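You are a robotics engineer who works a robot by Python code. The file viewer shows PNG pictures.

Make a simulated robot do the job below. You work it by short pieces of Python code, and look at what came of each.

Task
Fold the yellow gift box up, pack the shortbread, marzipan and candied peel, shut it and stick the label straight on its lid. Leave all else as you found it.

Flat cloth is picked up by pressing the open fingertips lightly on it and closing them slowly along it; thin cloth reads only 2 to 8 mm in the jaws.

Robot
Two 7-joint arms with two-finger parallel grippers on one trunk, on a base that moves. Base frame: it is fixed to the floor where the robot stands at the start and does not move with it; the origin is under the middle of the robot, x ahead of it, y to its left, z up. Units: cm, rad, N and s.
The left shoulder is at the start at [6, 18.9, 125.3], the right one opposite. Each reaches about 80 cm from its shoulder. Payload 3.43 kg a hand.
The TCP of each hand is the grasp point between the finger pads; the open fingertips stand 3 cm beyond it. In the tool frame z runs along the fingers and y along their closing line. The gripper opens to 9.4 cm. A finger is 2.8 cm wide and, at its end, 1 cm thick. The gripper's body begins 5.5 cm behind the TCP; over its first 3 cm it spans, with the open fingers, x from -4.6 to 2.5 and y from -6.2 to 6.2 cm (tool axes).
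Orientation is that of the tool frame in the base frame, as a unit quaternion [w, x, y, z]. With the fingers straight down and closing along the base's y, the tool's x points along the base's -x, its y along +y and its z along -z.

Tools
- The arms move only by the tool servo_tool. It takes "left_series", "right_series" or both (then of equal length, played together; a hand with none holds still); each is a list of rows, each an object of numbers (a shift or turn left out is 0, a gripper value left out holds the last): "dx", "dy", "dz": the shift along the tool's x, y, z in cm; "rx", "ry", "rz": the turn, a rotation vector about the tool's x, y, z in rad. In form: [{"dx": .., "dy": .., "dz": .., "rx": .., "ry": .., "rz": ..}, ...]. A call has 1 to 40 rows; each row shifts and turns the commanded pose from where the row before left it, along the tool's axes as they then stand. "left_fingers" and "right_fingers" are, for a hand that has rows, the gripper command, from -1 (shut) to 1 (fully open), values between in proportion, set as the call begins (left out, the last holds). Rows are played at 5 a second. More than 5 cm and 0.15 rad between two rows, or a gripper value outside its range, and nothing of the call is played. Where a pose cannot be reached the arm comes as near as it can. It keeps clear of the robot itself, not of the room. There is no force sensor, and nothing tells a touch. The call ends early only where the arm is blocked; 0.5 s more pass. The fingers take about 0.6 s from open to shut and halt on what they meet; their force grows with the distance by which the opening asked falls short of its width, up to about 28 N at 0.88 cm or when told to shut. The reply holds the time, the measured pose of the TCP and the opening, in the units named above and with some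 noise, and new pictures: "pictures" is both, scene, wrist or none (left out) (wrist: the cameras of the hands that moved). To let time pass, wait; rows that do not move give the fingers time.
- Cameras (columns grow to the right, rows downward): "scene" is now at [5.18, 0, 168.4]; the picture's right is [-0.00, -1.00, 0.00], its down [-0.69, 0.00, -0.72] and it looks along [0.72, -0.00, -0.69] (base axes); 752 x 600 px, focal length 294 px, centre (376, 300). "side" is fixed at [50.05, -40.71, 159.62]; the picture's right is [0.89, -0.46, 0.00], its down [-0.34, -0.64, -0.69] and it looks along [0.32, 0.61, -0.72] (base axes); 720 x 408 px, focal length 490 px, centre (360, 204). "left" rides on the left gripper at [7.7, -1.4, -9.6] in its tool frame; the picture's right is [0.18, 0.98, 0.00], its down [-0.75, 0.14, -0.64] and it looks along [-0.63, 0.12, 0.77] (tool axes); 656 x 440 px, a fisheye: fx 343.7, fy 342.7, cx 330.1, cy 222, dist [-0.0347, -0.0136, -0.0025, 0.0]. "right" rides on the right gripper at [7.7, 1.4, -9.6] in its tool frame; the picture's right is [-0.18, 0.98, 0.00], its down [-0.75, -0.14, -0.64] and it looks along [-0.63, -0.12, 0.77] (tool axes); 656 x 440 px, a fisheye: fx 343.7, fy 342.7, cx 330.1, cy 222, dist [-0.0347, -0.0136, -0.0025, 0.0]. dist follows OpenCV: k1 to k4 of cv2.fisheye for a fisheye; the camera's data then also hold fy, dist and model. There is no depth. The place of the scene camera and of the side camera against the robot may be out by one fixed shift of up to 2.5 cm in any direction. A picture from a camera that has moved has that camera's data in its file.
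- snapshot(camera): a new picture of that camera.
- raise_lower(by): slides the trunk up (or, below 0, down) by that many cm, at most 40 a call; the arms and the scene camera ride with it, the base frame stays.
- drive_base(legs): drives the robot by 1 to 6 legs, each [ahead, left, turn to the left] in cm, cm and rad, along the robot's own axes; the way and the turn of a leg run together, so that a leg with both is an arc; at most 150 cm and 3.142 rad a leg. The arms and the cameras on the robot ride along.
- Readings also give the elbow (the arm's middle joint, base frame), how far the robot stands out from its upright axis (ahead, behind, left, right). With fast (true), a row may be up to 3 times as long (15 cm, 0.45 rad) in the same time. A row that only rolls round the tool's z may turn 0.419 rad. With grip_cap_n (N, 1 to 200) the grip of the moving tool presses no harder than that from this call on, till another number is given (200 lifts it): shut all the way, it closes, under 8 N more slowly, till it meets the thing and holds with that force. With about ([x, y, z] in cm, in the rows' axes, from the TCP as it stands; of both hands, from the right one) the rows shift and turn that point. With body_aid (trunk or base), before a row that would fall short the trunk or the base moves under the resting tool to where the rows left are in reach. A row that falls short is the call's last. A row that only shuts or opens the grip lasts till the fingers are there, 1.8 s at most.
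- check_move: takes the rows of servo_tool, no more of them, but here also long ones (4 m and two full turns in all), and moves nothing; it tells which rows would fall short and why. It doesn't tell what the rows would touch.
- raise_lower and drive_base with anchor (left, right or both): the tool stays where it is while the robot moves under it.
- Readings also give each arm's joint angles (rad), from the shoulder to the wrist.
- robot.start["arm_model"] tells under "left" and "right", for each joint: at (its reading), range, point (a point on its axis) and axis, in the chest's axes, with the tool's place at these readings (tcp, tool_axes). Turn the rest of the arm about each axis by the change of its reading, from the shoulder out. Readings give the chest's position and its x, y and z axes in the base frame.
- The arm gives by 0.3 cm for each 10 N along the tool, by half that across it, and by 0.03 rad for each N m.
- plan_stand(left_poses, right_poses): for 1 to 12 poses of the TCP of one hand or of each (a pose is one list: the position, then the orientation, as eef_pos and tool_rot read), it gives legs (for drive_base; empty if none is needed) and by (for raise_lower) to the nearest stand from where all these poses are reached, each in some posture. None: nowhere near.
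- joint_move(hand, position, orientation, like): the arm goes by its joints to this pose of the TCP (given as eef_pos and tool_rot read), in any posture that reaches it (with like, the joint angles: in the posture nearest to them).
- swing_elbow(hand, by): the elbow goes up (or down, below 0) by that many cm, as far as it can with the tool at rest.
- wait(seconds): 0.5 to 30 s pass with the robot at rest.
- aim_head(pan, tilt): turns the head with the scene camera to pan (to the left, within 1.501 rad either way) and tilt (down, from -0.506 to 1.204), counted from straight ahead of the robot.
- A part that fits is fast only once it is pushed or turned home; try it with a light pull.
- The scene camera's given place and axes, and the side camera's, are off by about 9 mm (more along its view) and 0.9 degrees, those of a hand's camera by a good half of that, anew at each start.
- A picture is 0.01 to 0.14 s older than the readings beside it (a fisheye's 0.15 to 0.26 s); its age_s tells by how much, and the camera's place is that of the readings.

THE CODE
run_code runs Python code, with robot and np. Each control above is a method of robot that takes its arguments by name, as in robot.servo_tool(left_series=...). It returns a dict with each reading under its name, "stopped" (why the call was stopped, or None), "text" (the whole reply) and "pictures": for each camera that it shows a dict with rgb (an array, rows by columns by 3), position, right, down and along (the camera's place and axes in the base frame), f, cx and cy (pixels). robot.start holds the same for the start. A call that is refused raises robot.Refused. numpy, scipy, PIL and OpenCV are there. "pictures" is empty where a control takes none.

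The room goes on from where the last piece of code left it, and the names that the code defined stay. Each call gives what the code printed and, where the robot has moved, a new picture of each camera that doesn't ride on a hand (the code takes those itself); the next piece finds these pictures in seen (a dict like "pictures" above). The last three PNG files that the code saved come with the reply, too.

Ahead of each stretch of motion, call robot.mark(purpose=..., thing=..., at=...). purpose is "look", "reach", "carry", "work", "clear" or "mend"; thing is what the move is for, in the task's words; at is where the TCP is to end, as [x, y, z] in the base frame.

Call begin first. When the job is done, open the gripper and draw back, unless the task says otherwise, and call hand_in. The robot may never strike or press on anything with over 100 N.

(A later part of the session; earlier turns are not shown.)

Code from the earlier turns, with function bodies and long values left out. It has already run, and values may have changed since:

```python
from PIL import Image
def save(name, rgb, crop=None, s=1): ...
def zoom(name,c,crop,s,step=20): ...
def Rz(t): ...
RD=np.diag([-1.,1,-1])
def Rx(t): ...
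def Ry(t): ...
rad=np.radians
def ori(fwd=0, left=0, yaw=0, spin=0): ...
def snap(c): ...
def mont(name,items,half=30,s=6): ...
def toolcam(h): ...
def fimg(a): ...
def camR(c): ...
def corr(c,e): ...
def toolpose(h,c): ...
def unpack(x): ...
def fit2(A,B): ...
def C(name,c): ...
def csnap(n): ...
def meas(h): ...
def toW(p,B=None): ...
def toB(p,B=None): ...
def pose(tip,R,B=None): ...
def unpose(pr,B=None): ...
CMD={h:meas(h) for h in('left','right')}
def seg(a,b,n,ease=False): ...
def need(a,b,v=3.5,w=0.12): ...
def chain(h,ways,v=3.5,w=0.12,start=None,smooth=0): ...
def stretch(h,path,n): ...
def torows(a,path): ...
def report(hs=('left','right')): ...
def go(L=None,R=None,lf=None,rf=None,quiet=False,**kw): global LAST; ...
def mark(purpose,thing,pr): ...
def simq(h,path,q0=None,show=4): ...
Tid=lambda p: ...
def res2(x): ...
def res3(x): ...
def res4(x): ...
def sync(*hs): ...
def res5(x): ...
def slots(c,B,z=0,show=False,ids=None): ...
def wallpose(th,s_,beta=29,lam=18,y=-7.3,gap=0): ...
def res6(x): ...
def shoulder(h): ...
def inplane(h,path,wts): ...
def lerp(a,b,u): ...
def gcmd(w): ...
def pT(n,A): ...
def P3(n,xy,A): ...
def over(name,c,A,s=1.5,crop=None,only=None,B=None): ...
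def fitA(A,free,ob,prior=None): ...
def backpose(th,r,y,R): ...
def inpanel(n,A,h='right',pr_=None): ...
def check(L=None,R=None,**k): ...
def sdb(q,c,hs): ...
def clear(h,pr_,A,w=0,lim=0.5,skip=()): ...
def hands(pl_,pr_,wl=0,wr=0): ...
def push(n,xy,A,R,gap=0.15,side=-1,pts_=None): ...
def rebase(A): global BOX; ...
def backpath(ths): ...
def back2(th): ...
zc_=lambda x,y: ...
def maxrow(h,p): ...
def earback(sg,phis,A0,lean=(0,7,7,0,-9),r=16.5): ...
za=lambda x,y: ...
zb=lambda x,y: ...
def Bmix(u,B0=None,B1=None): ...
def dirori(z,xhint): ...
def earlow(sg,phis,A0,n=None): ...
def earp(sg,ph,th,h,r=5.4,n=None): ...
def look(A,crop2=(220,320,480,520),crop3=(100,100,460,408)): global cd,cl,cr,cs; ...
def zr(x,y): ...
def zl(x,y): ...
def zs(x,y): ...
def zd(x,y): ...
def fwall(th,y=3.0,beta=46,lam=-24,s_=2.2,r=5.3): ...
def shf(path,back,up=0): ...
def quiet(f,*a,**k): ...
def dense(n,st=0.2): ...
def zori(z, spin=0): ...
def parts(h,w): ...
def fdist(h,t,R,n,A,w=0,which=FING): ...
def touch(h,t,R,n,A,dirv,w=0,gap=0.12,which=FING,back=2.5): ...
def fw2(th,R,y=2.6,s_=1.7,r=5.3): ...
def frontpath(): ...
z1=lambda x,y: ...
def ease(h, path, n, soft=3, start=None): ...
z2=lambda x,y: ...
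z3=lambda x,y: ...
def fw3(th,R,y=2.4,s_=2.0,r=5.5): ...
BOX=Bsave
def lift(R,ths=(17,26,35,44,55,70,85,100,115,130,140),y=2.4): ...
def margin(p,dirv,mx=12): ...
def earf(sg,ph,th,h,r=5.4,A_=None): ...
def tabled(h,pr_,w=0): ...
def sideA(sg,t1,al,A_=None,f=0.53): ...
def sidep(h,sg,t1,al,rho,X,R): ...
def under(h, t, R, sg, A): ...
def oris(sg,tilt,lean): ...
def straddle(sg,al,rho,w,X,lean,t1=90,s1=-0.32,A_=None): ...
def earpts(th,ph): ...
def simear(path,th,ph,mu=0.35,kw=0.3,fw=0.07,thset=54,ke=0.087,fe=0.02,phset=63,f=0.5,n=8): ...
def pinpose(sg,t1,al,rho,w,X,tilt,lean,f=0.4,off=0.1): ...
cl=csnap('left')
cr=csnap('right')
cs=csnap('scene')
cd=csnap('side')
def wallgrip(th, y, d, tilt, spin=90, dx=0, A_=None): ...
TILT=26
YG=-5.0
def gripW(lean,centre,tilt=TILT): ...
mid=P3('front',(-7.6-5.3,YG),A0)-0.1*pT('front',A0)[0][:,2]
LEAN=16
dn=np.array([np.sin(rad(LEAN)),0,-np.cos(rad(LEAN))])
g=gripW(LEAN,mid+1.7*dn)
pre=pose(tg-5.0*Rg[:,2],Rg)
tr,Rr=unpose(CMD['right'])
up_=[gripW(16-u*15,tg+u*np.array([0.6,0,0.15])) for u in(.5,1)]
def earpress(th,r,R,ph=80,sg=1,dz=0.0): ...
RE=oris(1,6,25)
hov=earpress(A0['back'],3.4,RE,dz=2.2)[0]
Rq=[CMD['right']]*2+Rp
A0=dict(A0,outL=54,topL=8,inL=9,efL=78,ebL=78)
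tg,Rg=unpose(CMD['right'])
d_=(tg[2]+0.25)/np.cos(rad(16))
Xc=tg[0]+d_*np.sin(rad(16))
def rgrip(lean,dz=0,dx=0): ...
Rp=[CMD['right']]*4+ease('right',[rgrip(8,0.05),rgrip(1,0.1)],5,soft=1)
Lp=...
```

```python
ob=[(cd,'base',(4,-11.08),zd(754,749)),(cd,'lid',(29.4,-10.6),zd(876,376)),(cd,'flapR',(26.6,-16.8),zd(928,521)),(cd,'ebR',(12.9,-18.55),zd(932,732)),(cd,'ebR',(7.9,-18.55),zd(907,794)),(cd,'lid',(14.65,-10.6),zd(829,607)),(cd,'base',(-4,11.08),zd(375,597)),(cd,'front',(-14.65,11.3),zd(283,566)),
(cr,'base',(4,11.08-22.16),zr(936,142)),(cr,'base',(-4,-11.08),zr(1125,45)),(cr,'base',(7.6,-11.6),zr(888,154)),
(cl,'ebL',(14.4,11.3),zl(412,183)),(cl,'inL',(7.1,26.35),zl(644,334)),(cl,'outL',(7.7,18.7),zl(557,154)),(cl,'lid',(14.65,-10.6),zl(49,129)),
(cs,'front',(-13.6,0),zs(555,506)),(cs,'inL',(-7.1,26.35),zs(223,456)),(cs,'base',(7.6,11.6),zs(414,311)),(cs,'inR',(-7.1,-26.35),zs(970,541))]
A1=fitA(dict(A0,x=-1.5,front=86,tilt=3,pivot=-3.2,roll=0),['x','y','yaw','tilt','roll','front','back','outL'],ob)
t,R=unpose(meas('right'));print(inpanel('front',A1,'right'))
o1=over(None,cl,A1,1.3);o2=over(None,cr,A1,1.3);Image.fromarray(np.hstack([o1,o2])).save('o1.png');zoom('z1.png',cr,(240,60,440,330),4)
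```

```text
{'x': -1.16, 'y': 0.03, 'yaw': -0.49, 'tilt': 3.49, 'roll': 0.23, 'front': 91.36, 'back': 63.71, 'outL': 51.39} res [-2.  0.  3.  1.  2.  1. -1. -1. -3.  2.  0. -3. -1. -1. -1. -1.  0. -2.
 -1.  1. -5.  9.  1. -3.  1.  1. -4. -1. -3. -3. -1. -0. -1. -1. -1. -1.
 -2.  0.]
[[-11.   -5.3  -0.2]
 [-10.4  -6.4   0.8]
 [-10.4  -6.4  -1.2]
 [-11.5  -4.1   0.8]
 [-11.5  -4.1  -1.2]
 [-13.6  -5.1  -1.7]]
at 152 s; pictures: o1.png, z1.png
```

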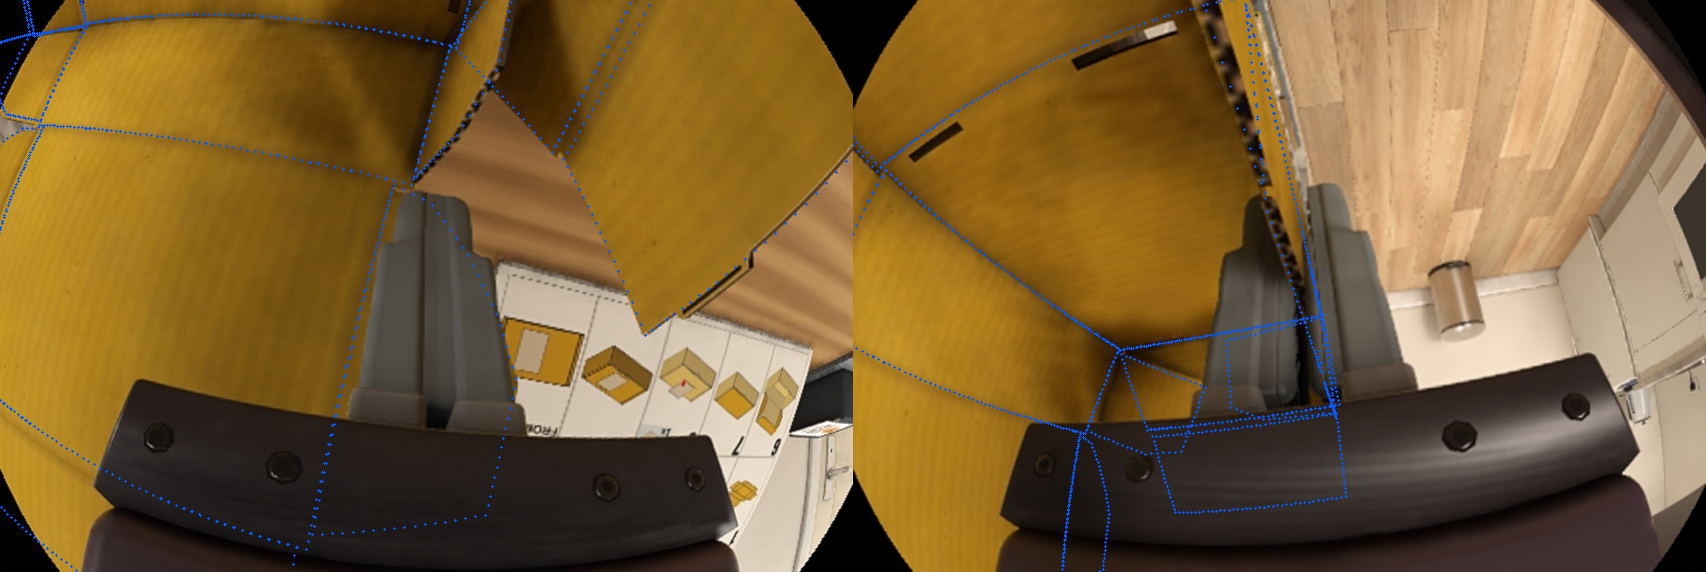

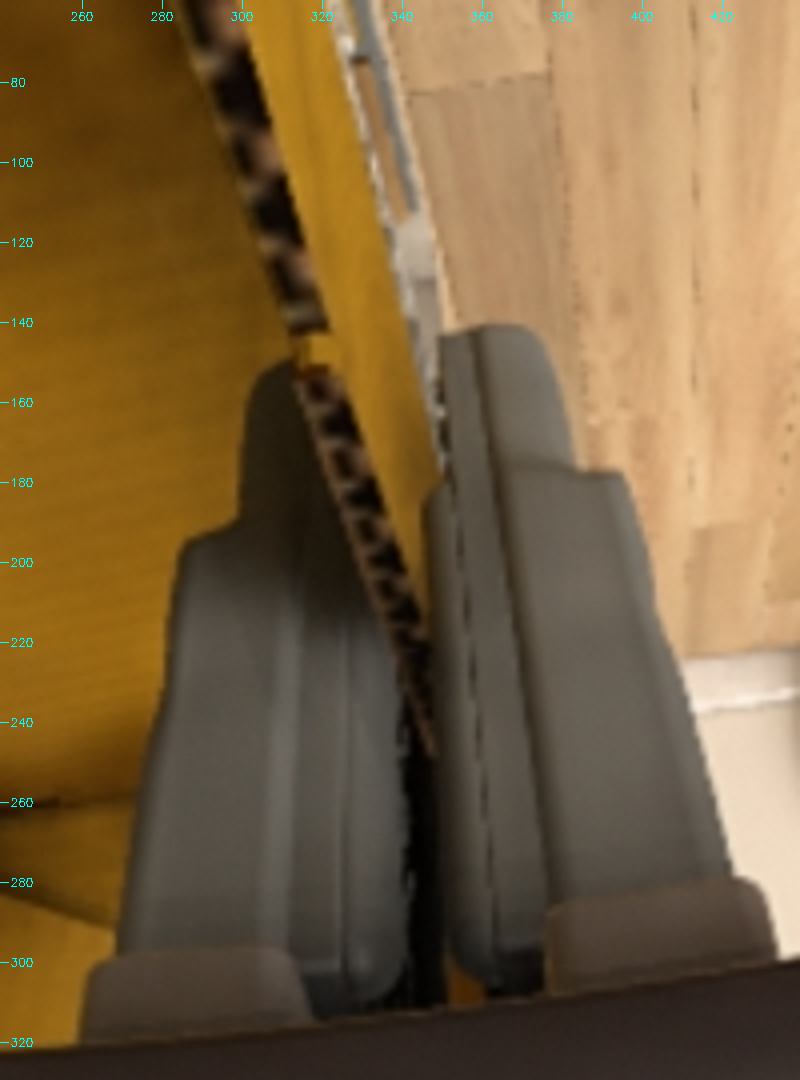

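```python
tg,Rg=unpose(CMD['right'])
Rp=ease('right',[pose(tg+[0,0,0.28],Rg)],3,soft=0)
A0={k:v for k,v in rebase(dict(A1,x=-1.33,yaw=-0.2,y=0)).items() if k not in('tilt','pivot','roll')};A0['front']=89
W=[earpress(th,r,RE,ph=ph,dz=dz) for th,r,ph,dz in[(63,3.3,78,0.7),(65,3.4,78,0),(71,3.7,79,0),(77,4.0,81,0),(83,4.25,84,0),(88,4.45,86,0)]]
for p,A in W: print(unpose(p)[0].round(2),clear('left',p,A,0,1.2,skip=('ebL',)))
Lp=chain('left',[W[0][0]+(3,)])
Lp+=ease('left',[p for p,A in W[1:]],10,soft=1,start=Lp[-1])
print(maxrow('left',Lp),str(quiet(check,L=Lp))[:60]);simq('left',Lp)
mark('work','back wall of the yellow gift box',Lp[-1])
go(Lp,Rp,rf=-1,grip_cap_n=200)
look(dict(A0,back=88,ebL=86))
```

```text
box in T [3.5  3.16 0.  ] -1.2
[ 8.92 12.14  8.43] []
[ 8.57 12.16  7.77] []
[ 7.5  12.16  7.79] []
[ 6.42 12.08  7.67] []
[ 5.39 11.9   7.4 ] []
[ 4.58 11.77  7.07] ['blk/lid 1.1', 'blk/flapL 1.1']
(np.float64(0.8), np.float64(0.001)) every row is in reach
3 [-0.06  0.55  0.67  1.72 -0.31 -0.26  0.38] 0.0 0.0 dq 0.01 wrist [ 39.  17. -10.]
7 [-0.06  0.52  0.72  1.76 -0.25 -0.32  0.32] 0.0 0.0 dq 0.01 wrist [ 37.  17. -11.]
11 [-0.07  0.5   0.77  1.8  -0.19 -0.38  0.27] 0.0 0.0 dq 0.02 wrist [ 35.  17. -11.]
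12 [-0.07  0.49  0.78  1.81 -0.19 -0.39  0.27] 0.0 0.0 dq 0.01 wrist [ 35.  17. -11.]
left tip [ 4.7  11.65  7.25] err [ 0.12 -0.11  0.18] rot [-0.2  0.1  0.3] open 0.0 q [-0.07  0.49  0.78  1.81 -0.19 -0.39  0.27]
right tip [-7.84 -5.15  3.14] err [0.08 0.03 0.  ] rot [-0.3  0.1  0.1] open 0.71 q [-0.25  0.67  0.72  1.88 -1.05 -0.5  -0.3 ]
at 156 s; pictures: scene, side, o1.png, o2.png, o3.png
```

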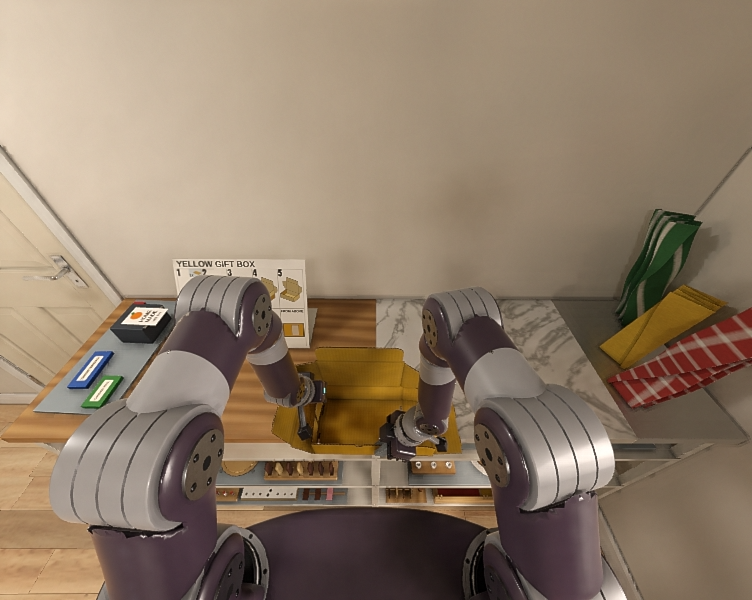

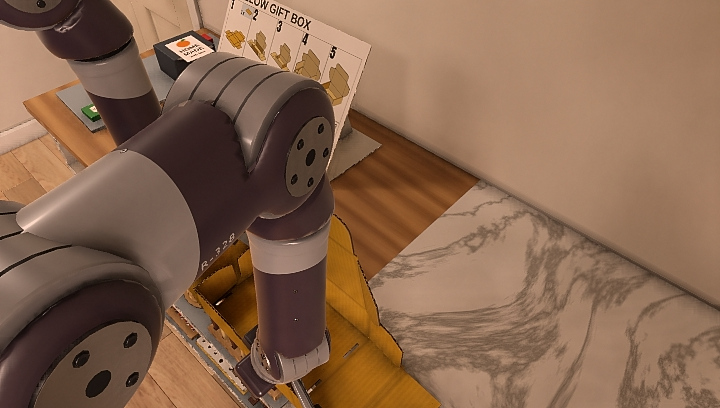

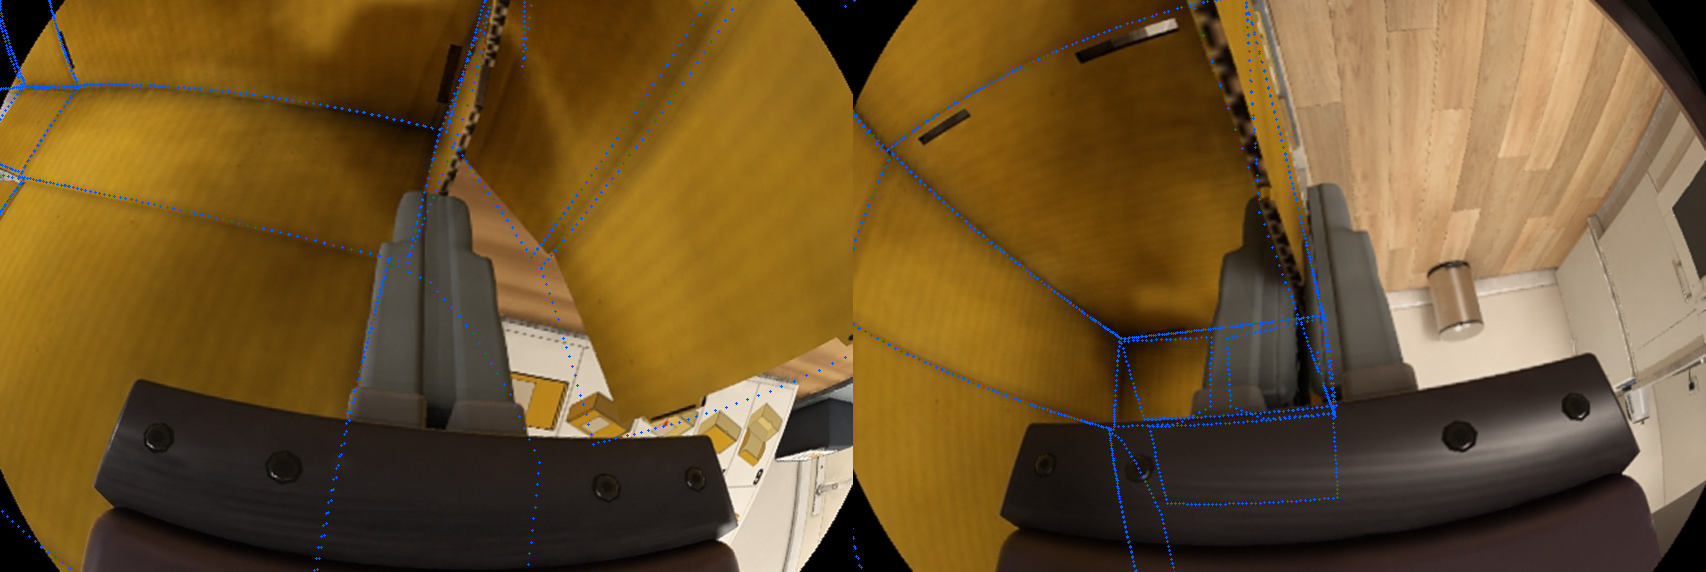

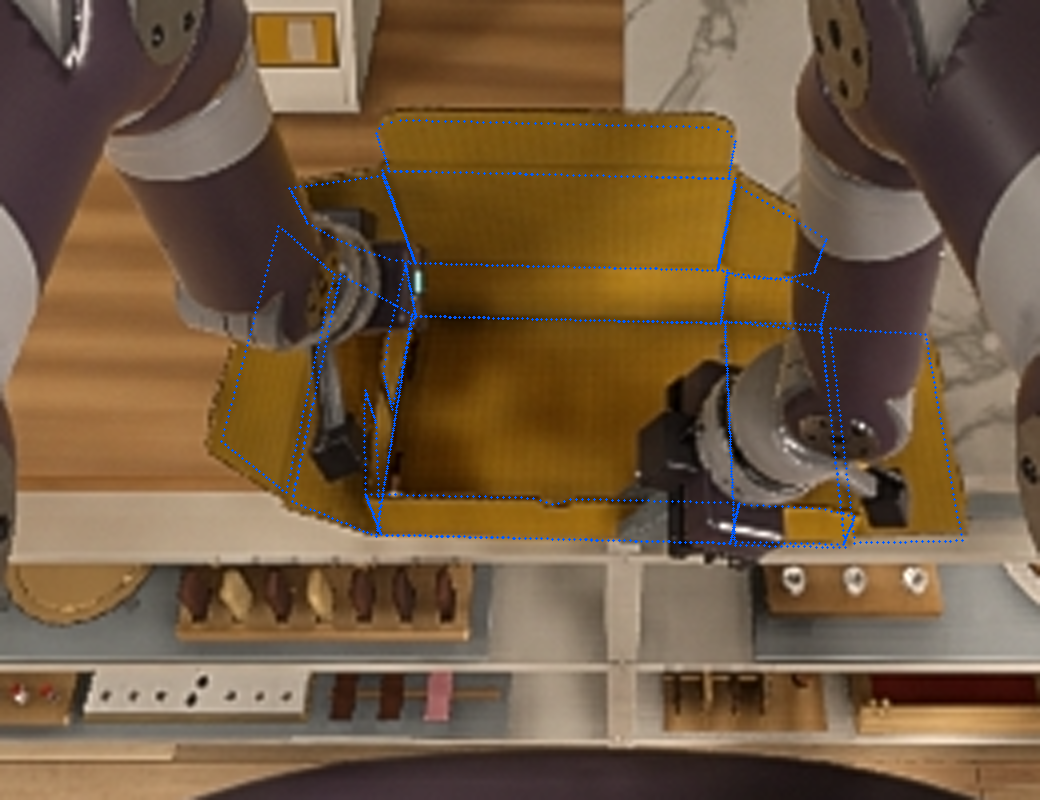

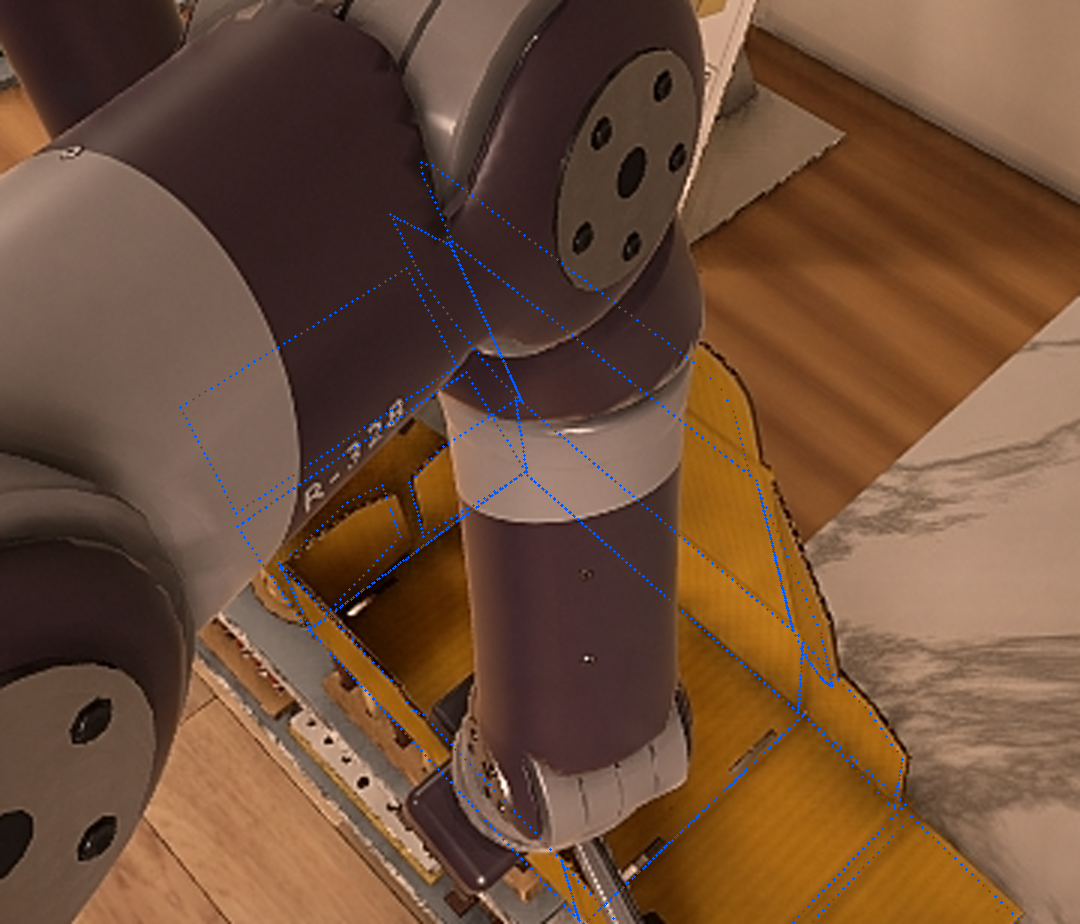

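```python
import inspect
look(A0)
```

```text
at 156 s; pictures: o1.png, o2.png, o3.png
```

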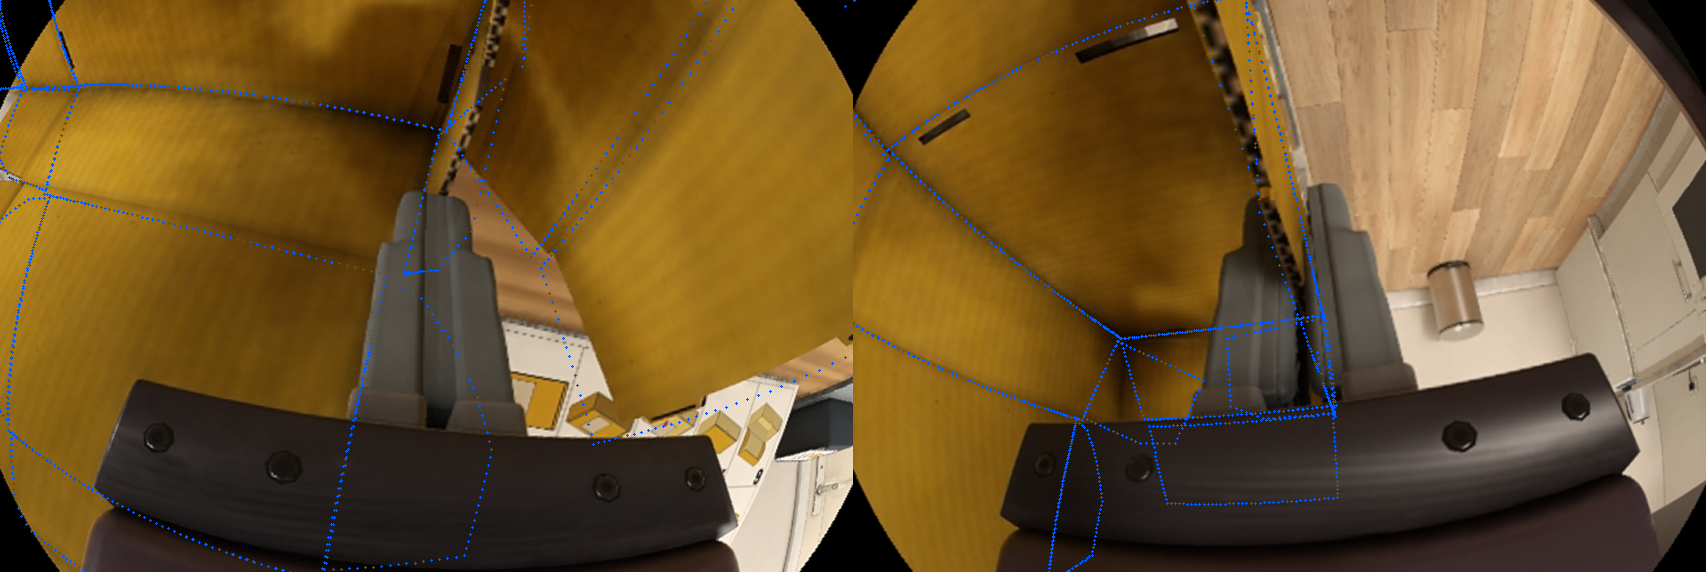

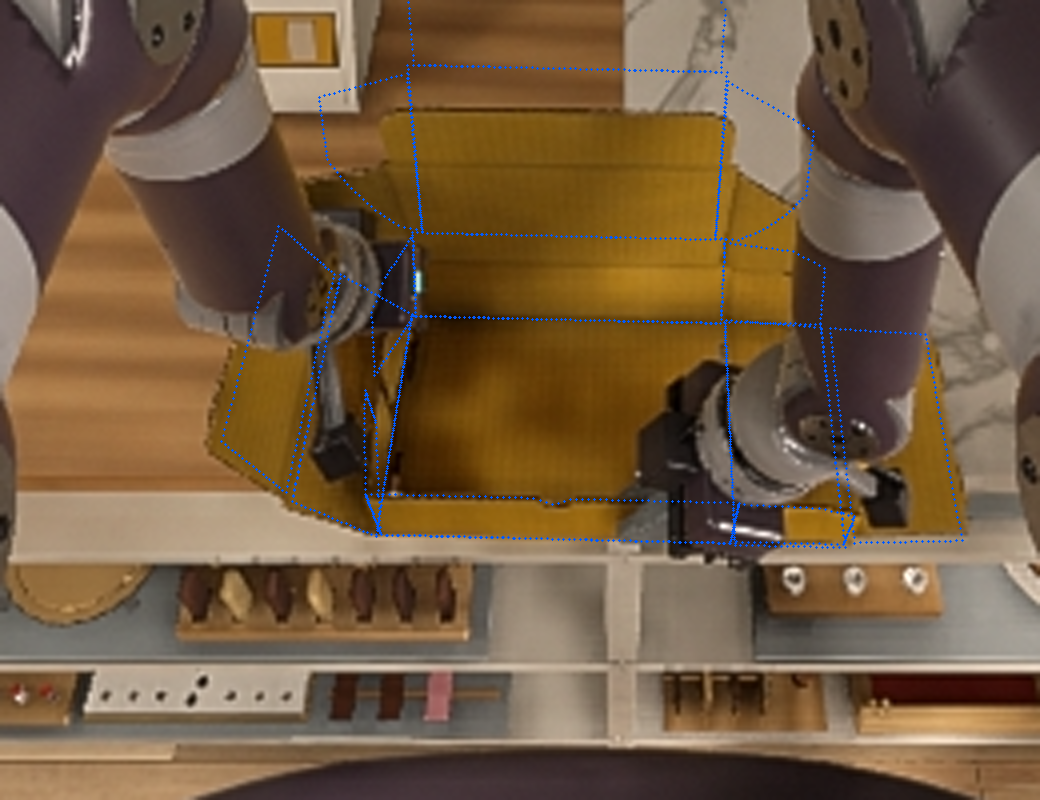

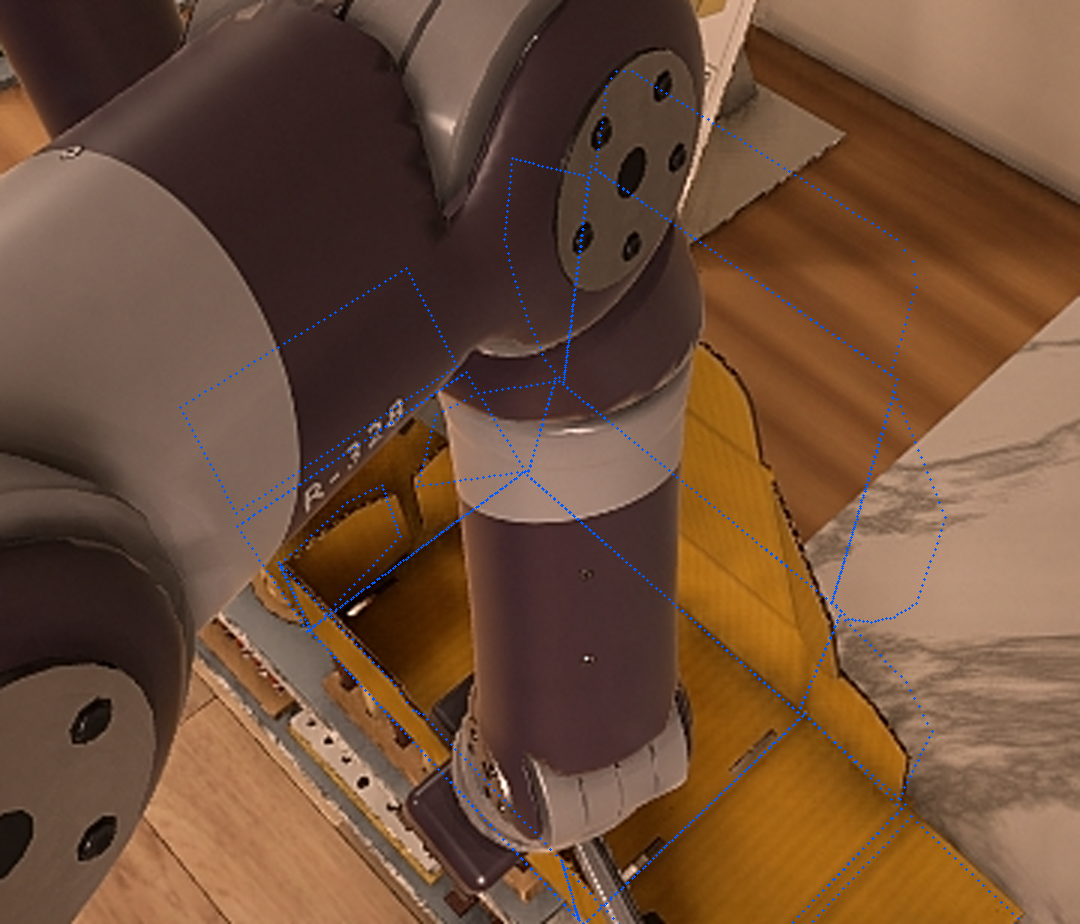

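```python
A0.update(back=86.5,lid=11,outL=46,topL=8,inL=8,ebL=80)
look(A0)
report()
```

```text
left tip [ 4.7  11.65  7.25] err [ 0.12 -0.11  0.18] rot [-0.2  0.1  0.3] open 0.0 q [-0.07  0.49  0.78  1.81 -0.19 -0.39  0.27]
right tip [-7.84 -5.15  3.14] err [0.08 0.03 0.  ] rot [-0.3  0.1  0.1] open 0.71 q [-0.25  0.67  0.72  1.88 -1.05 -0.5  -0.3 ]
at 156 s; pictures: o1.png, o2.png, o3.png
```

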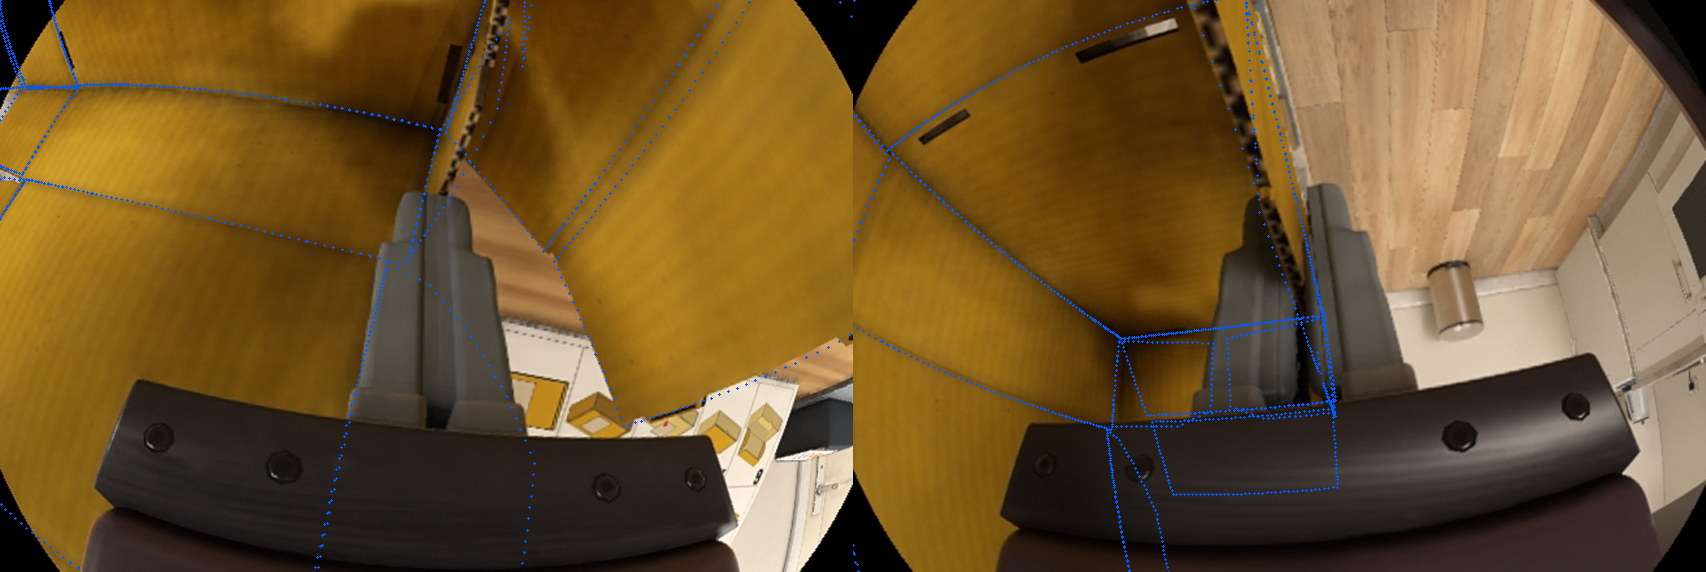

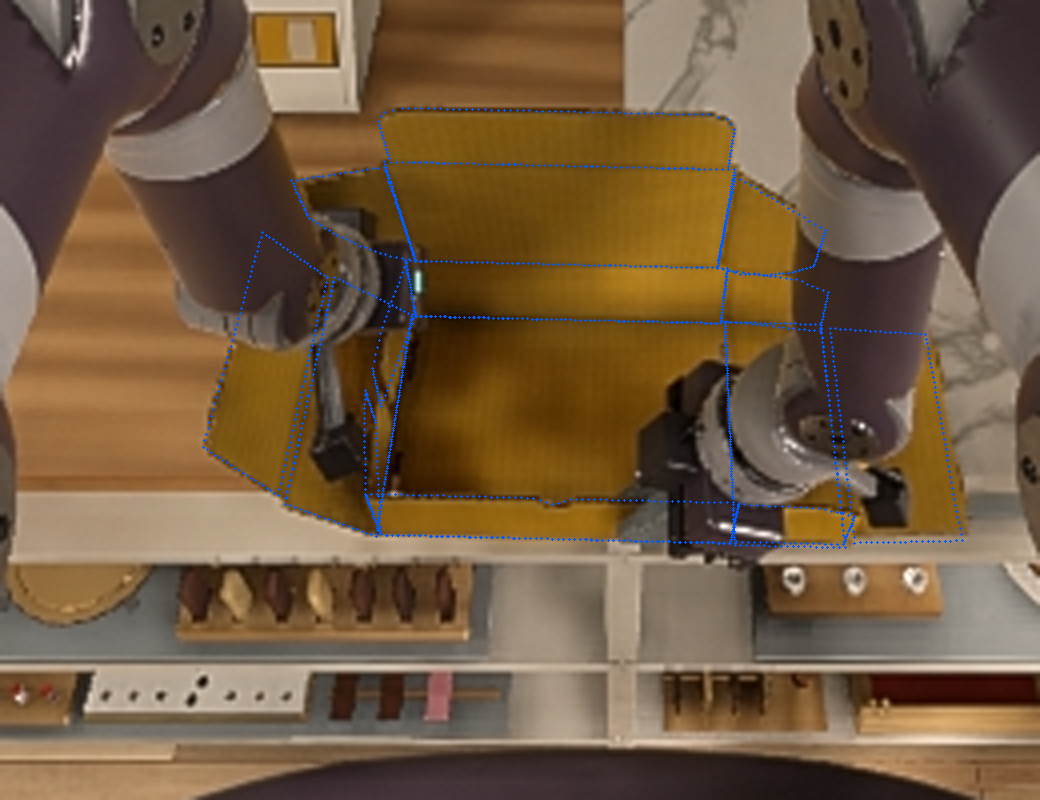

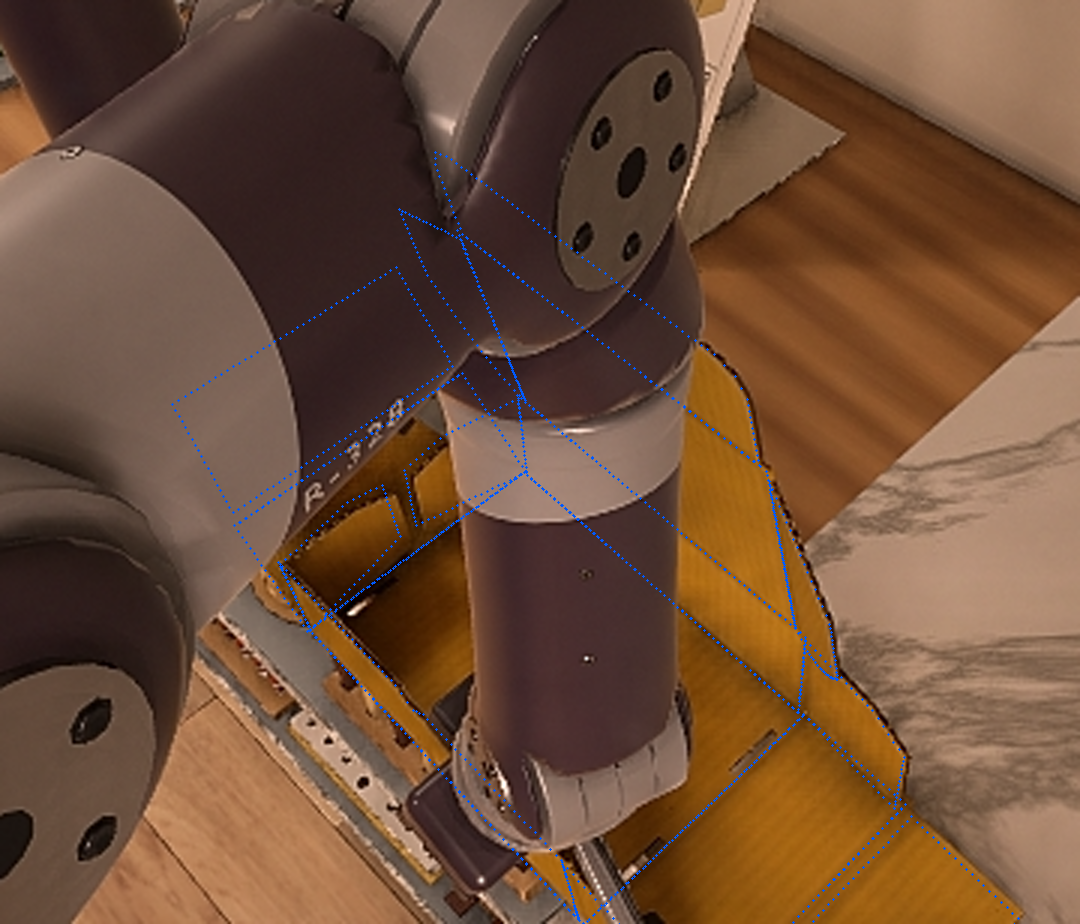

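```python
t0,R0=unpose(CMD['left'])
p1=pose(t0+[0,0,0.25],R0);p2=pose(t0+[-0.05,0,0.6],R0);p3=pose(t0+[-0.3,0,1.2],R0);p4=pose(t0+[-1.2,0.3,3.2],oris(1,8,24))
path=chain('left',[p1+(2,),p2+(2,),p3+(2,),p4+(2,)])
print(check(L=path));print([clear('left',p,A0,0,0.8,skip=('ebL',)) for p in path[::2]])
mark('reach','left side wall of the gift box',p4)
go(L=path);look(A0)
```

```text
every row is in reach
every row is in reach
[[], [], [], []]
left tip [ 3.47 12.33 10.29] err [0.09 0.26 0.01] rot [ 0.  -0.4  0.5] open 0.0 q [-0.04  0.38  0.74  1.93 -0.33 -0.36  0.39]
right tip [-7.82 -5.08  3.07] err [ 0.1   0.1  -0.07] rot [-0.3  0.  -0.1] open 0.71 q [-0.25  0.67  0.72  1.88 -1.05 -0.5  -0.3 ]
at 158 s; pictures: scene, side, o1.png, o2.png, o3.png
```

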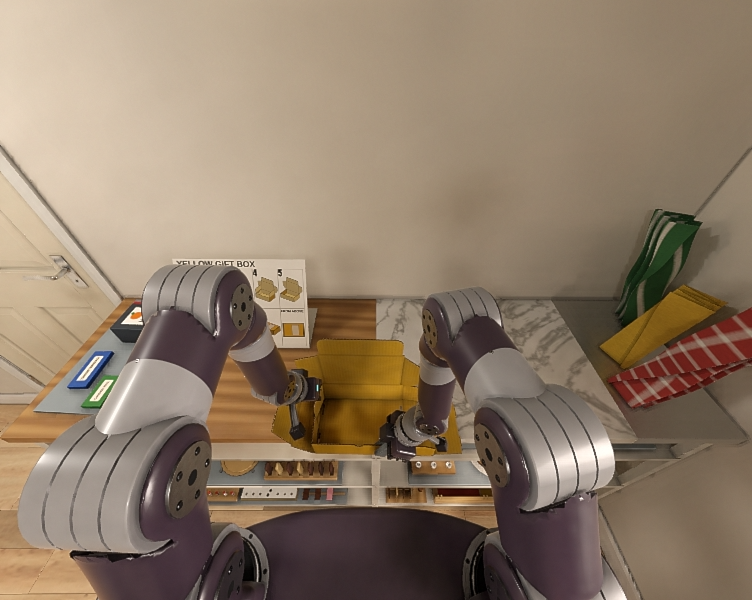

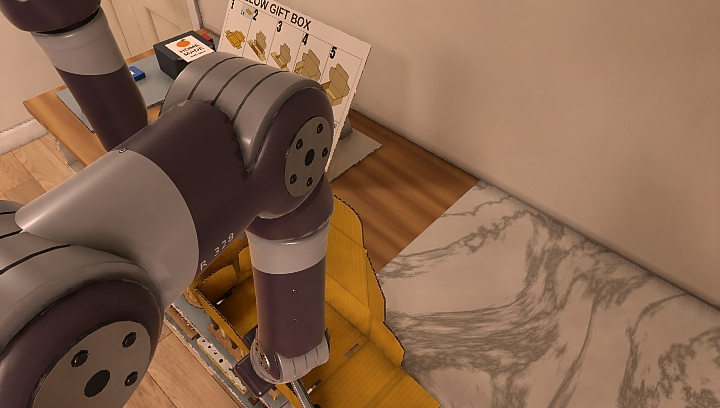

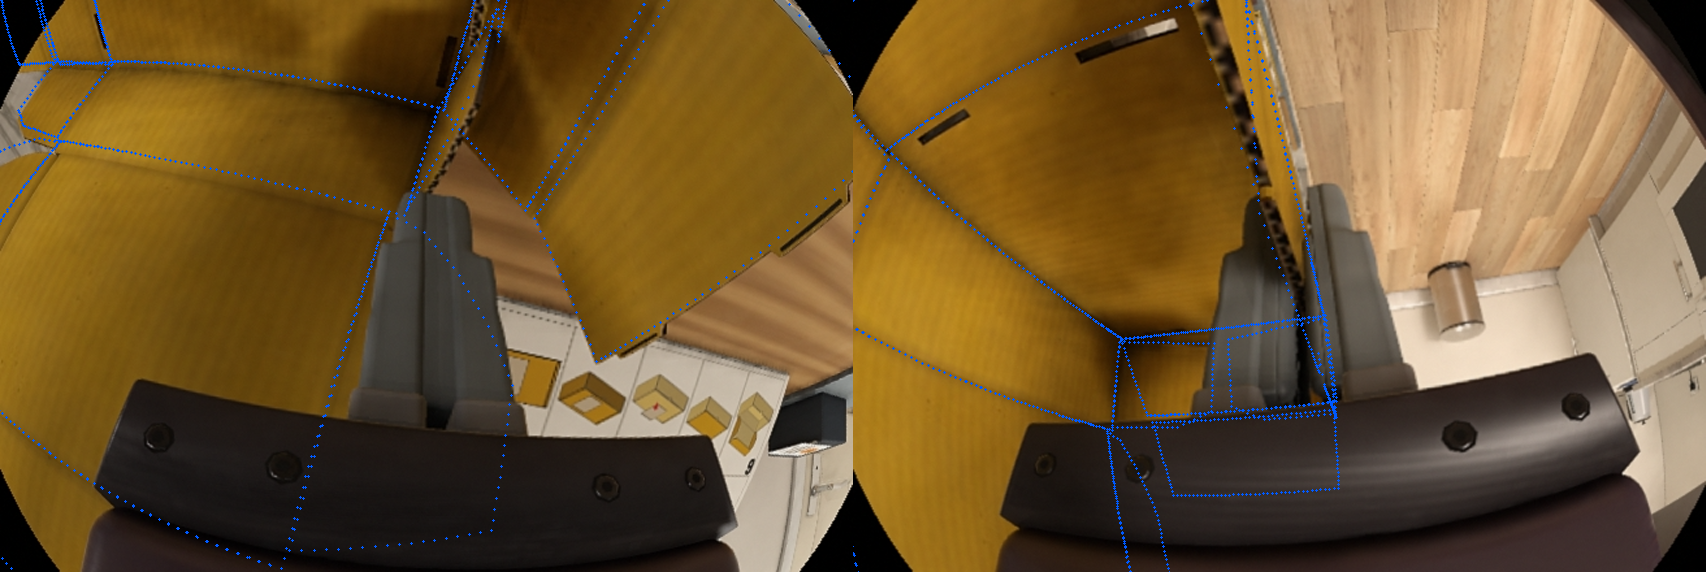

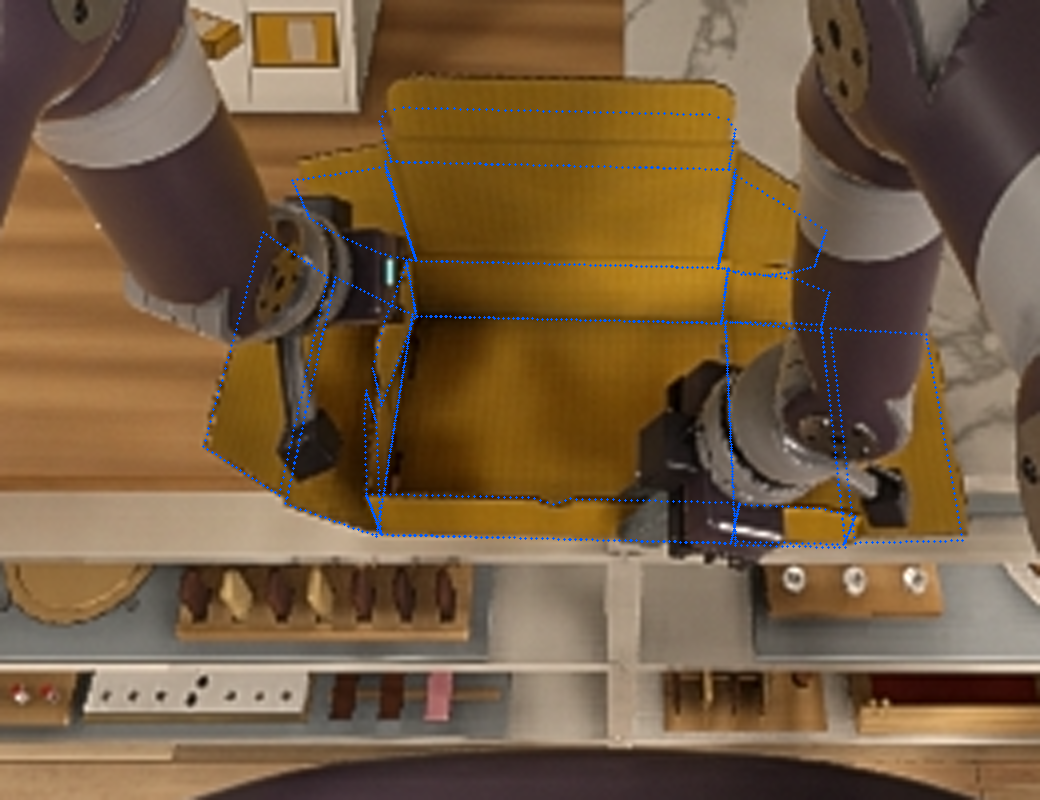

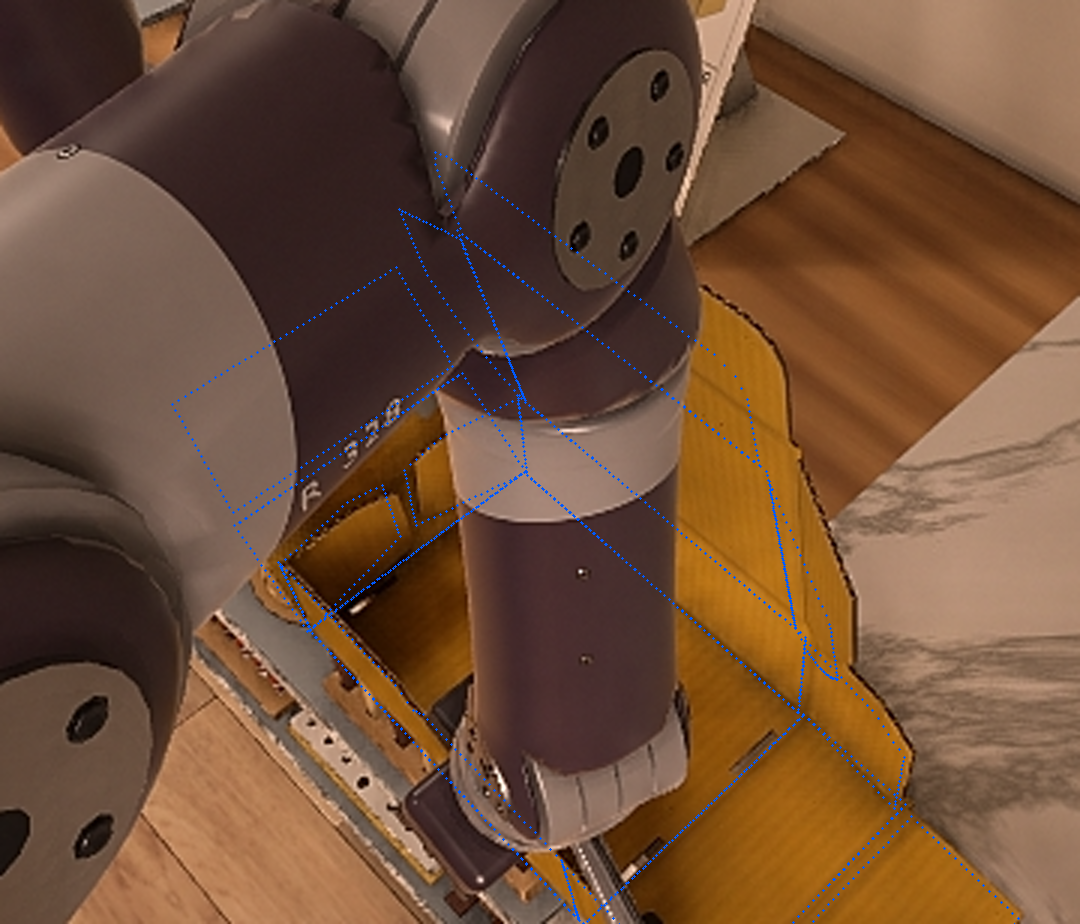

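```python
ob=[(cs,'lid',(29.4,10.6),zs(386,137)),(cs,'lid',(29.4,-10.6),zs(735,143)),(cs,'back',(14.65,-10.6),zs(718,262)),(cs,'tuck',(35.9,0),zs(562,75)),
    (cd,'lid',(29.4,-10.6),zd(797,447)),(cd,'ebR',(12.9,-18.55),zd(912,752)),(cl,'ebL',(14.4,11.3),zl(399,209))]
A1=fitA(A0,['back','lid','tuck'],ob[:6])
look(A1)
save('a.png',cl['rgb'],(250,0,480,200),4)
```

```text
{'back': 81.6, 'lid': 11.16, 'tuck': -1.72} res [ 1. -0. -0.  0. -0. -0. -1. -0. -0. -0. -0. -0.]
at 158 s; pictures: o2.png, o3.png, a.png
```

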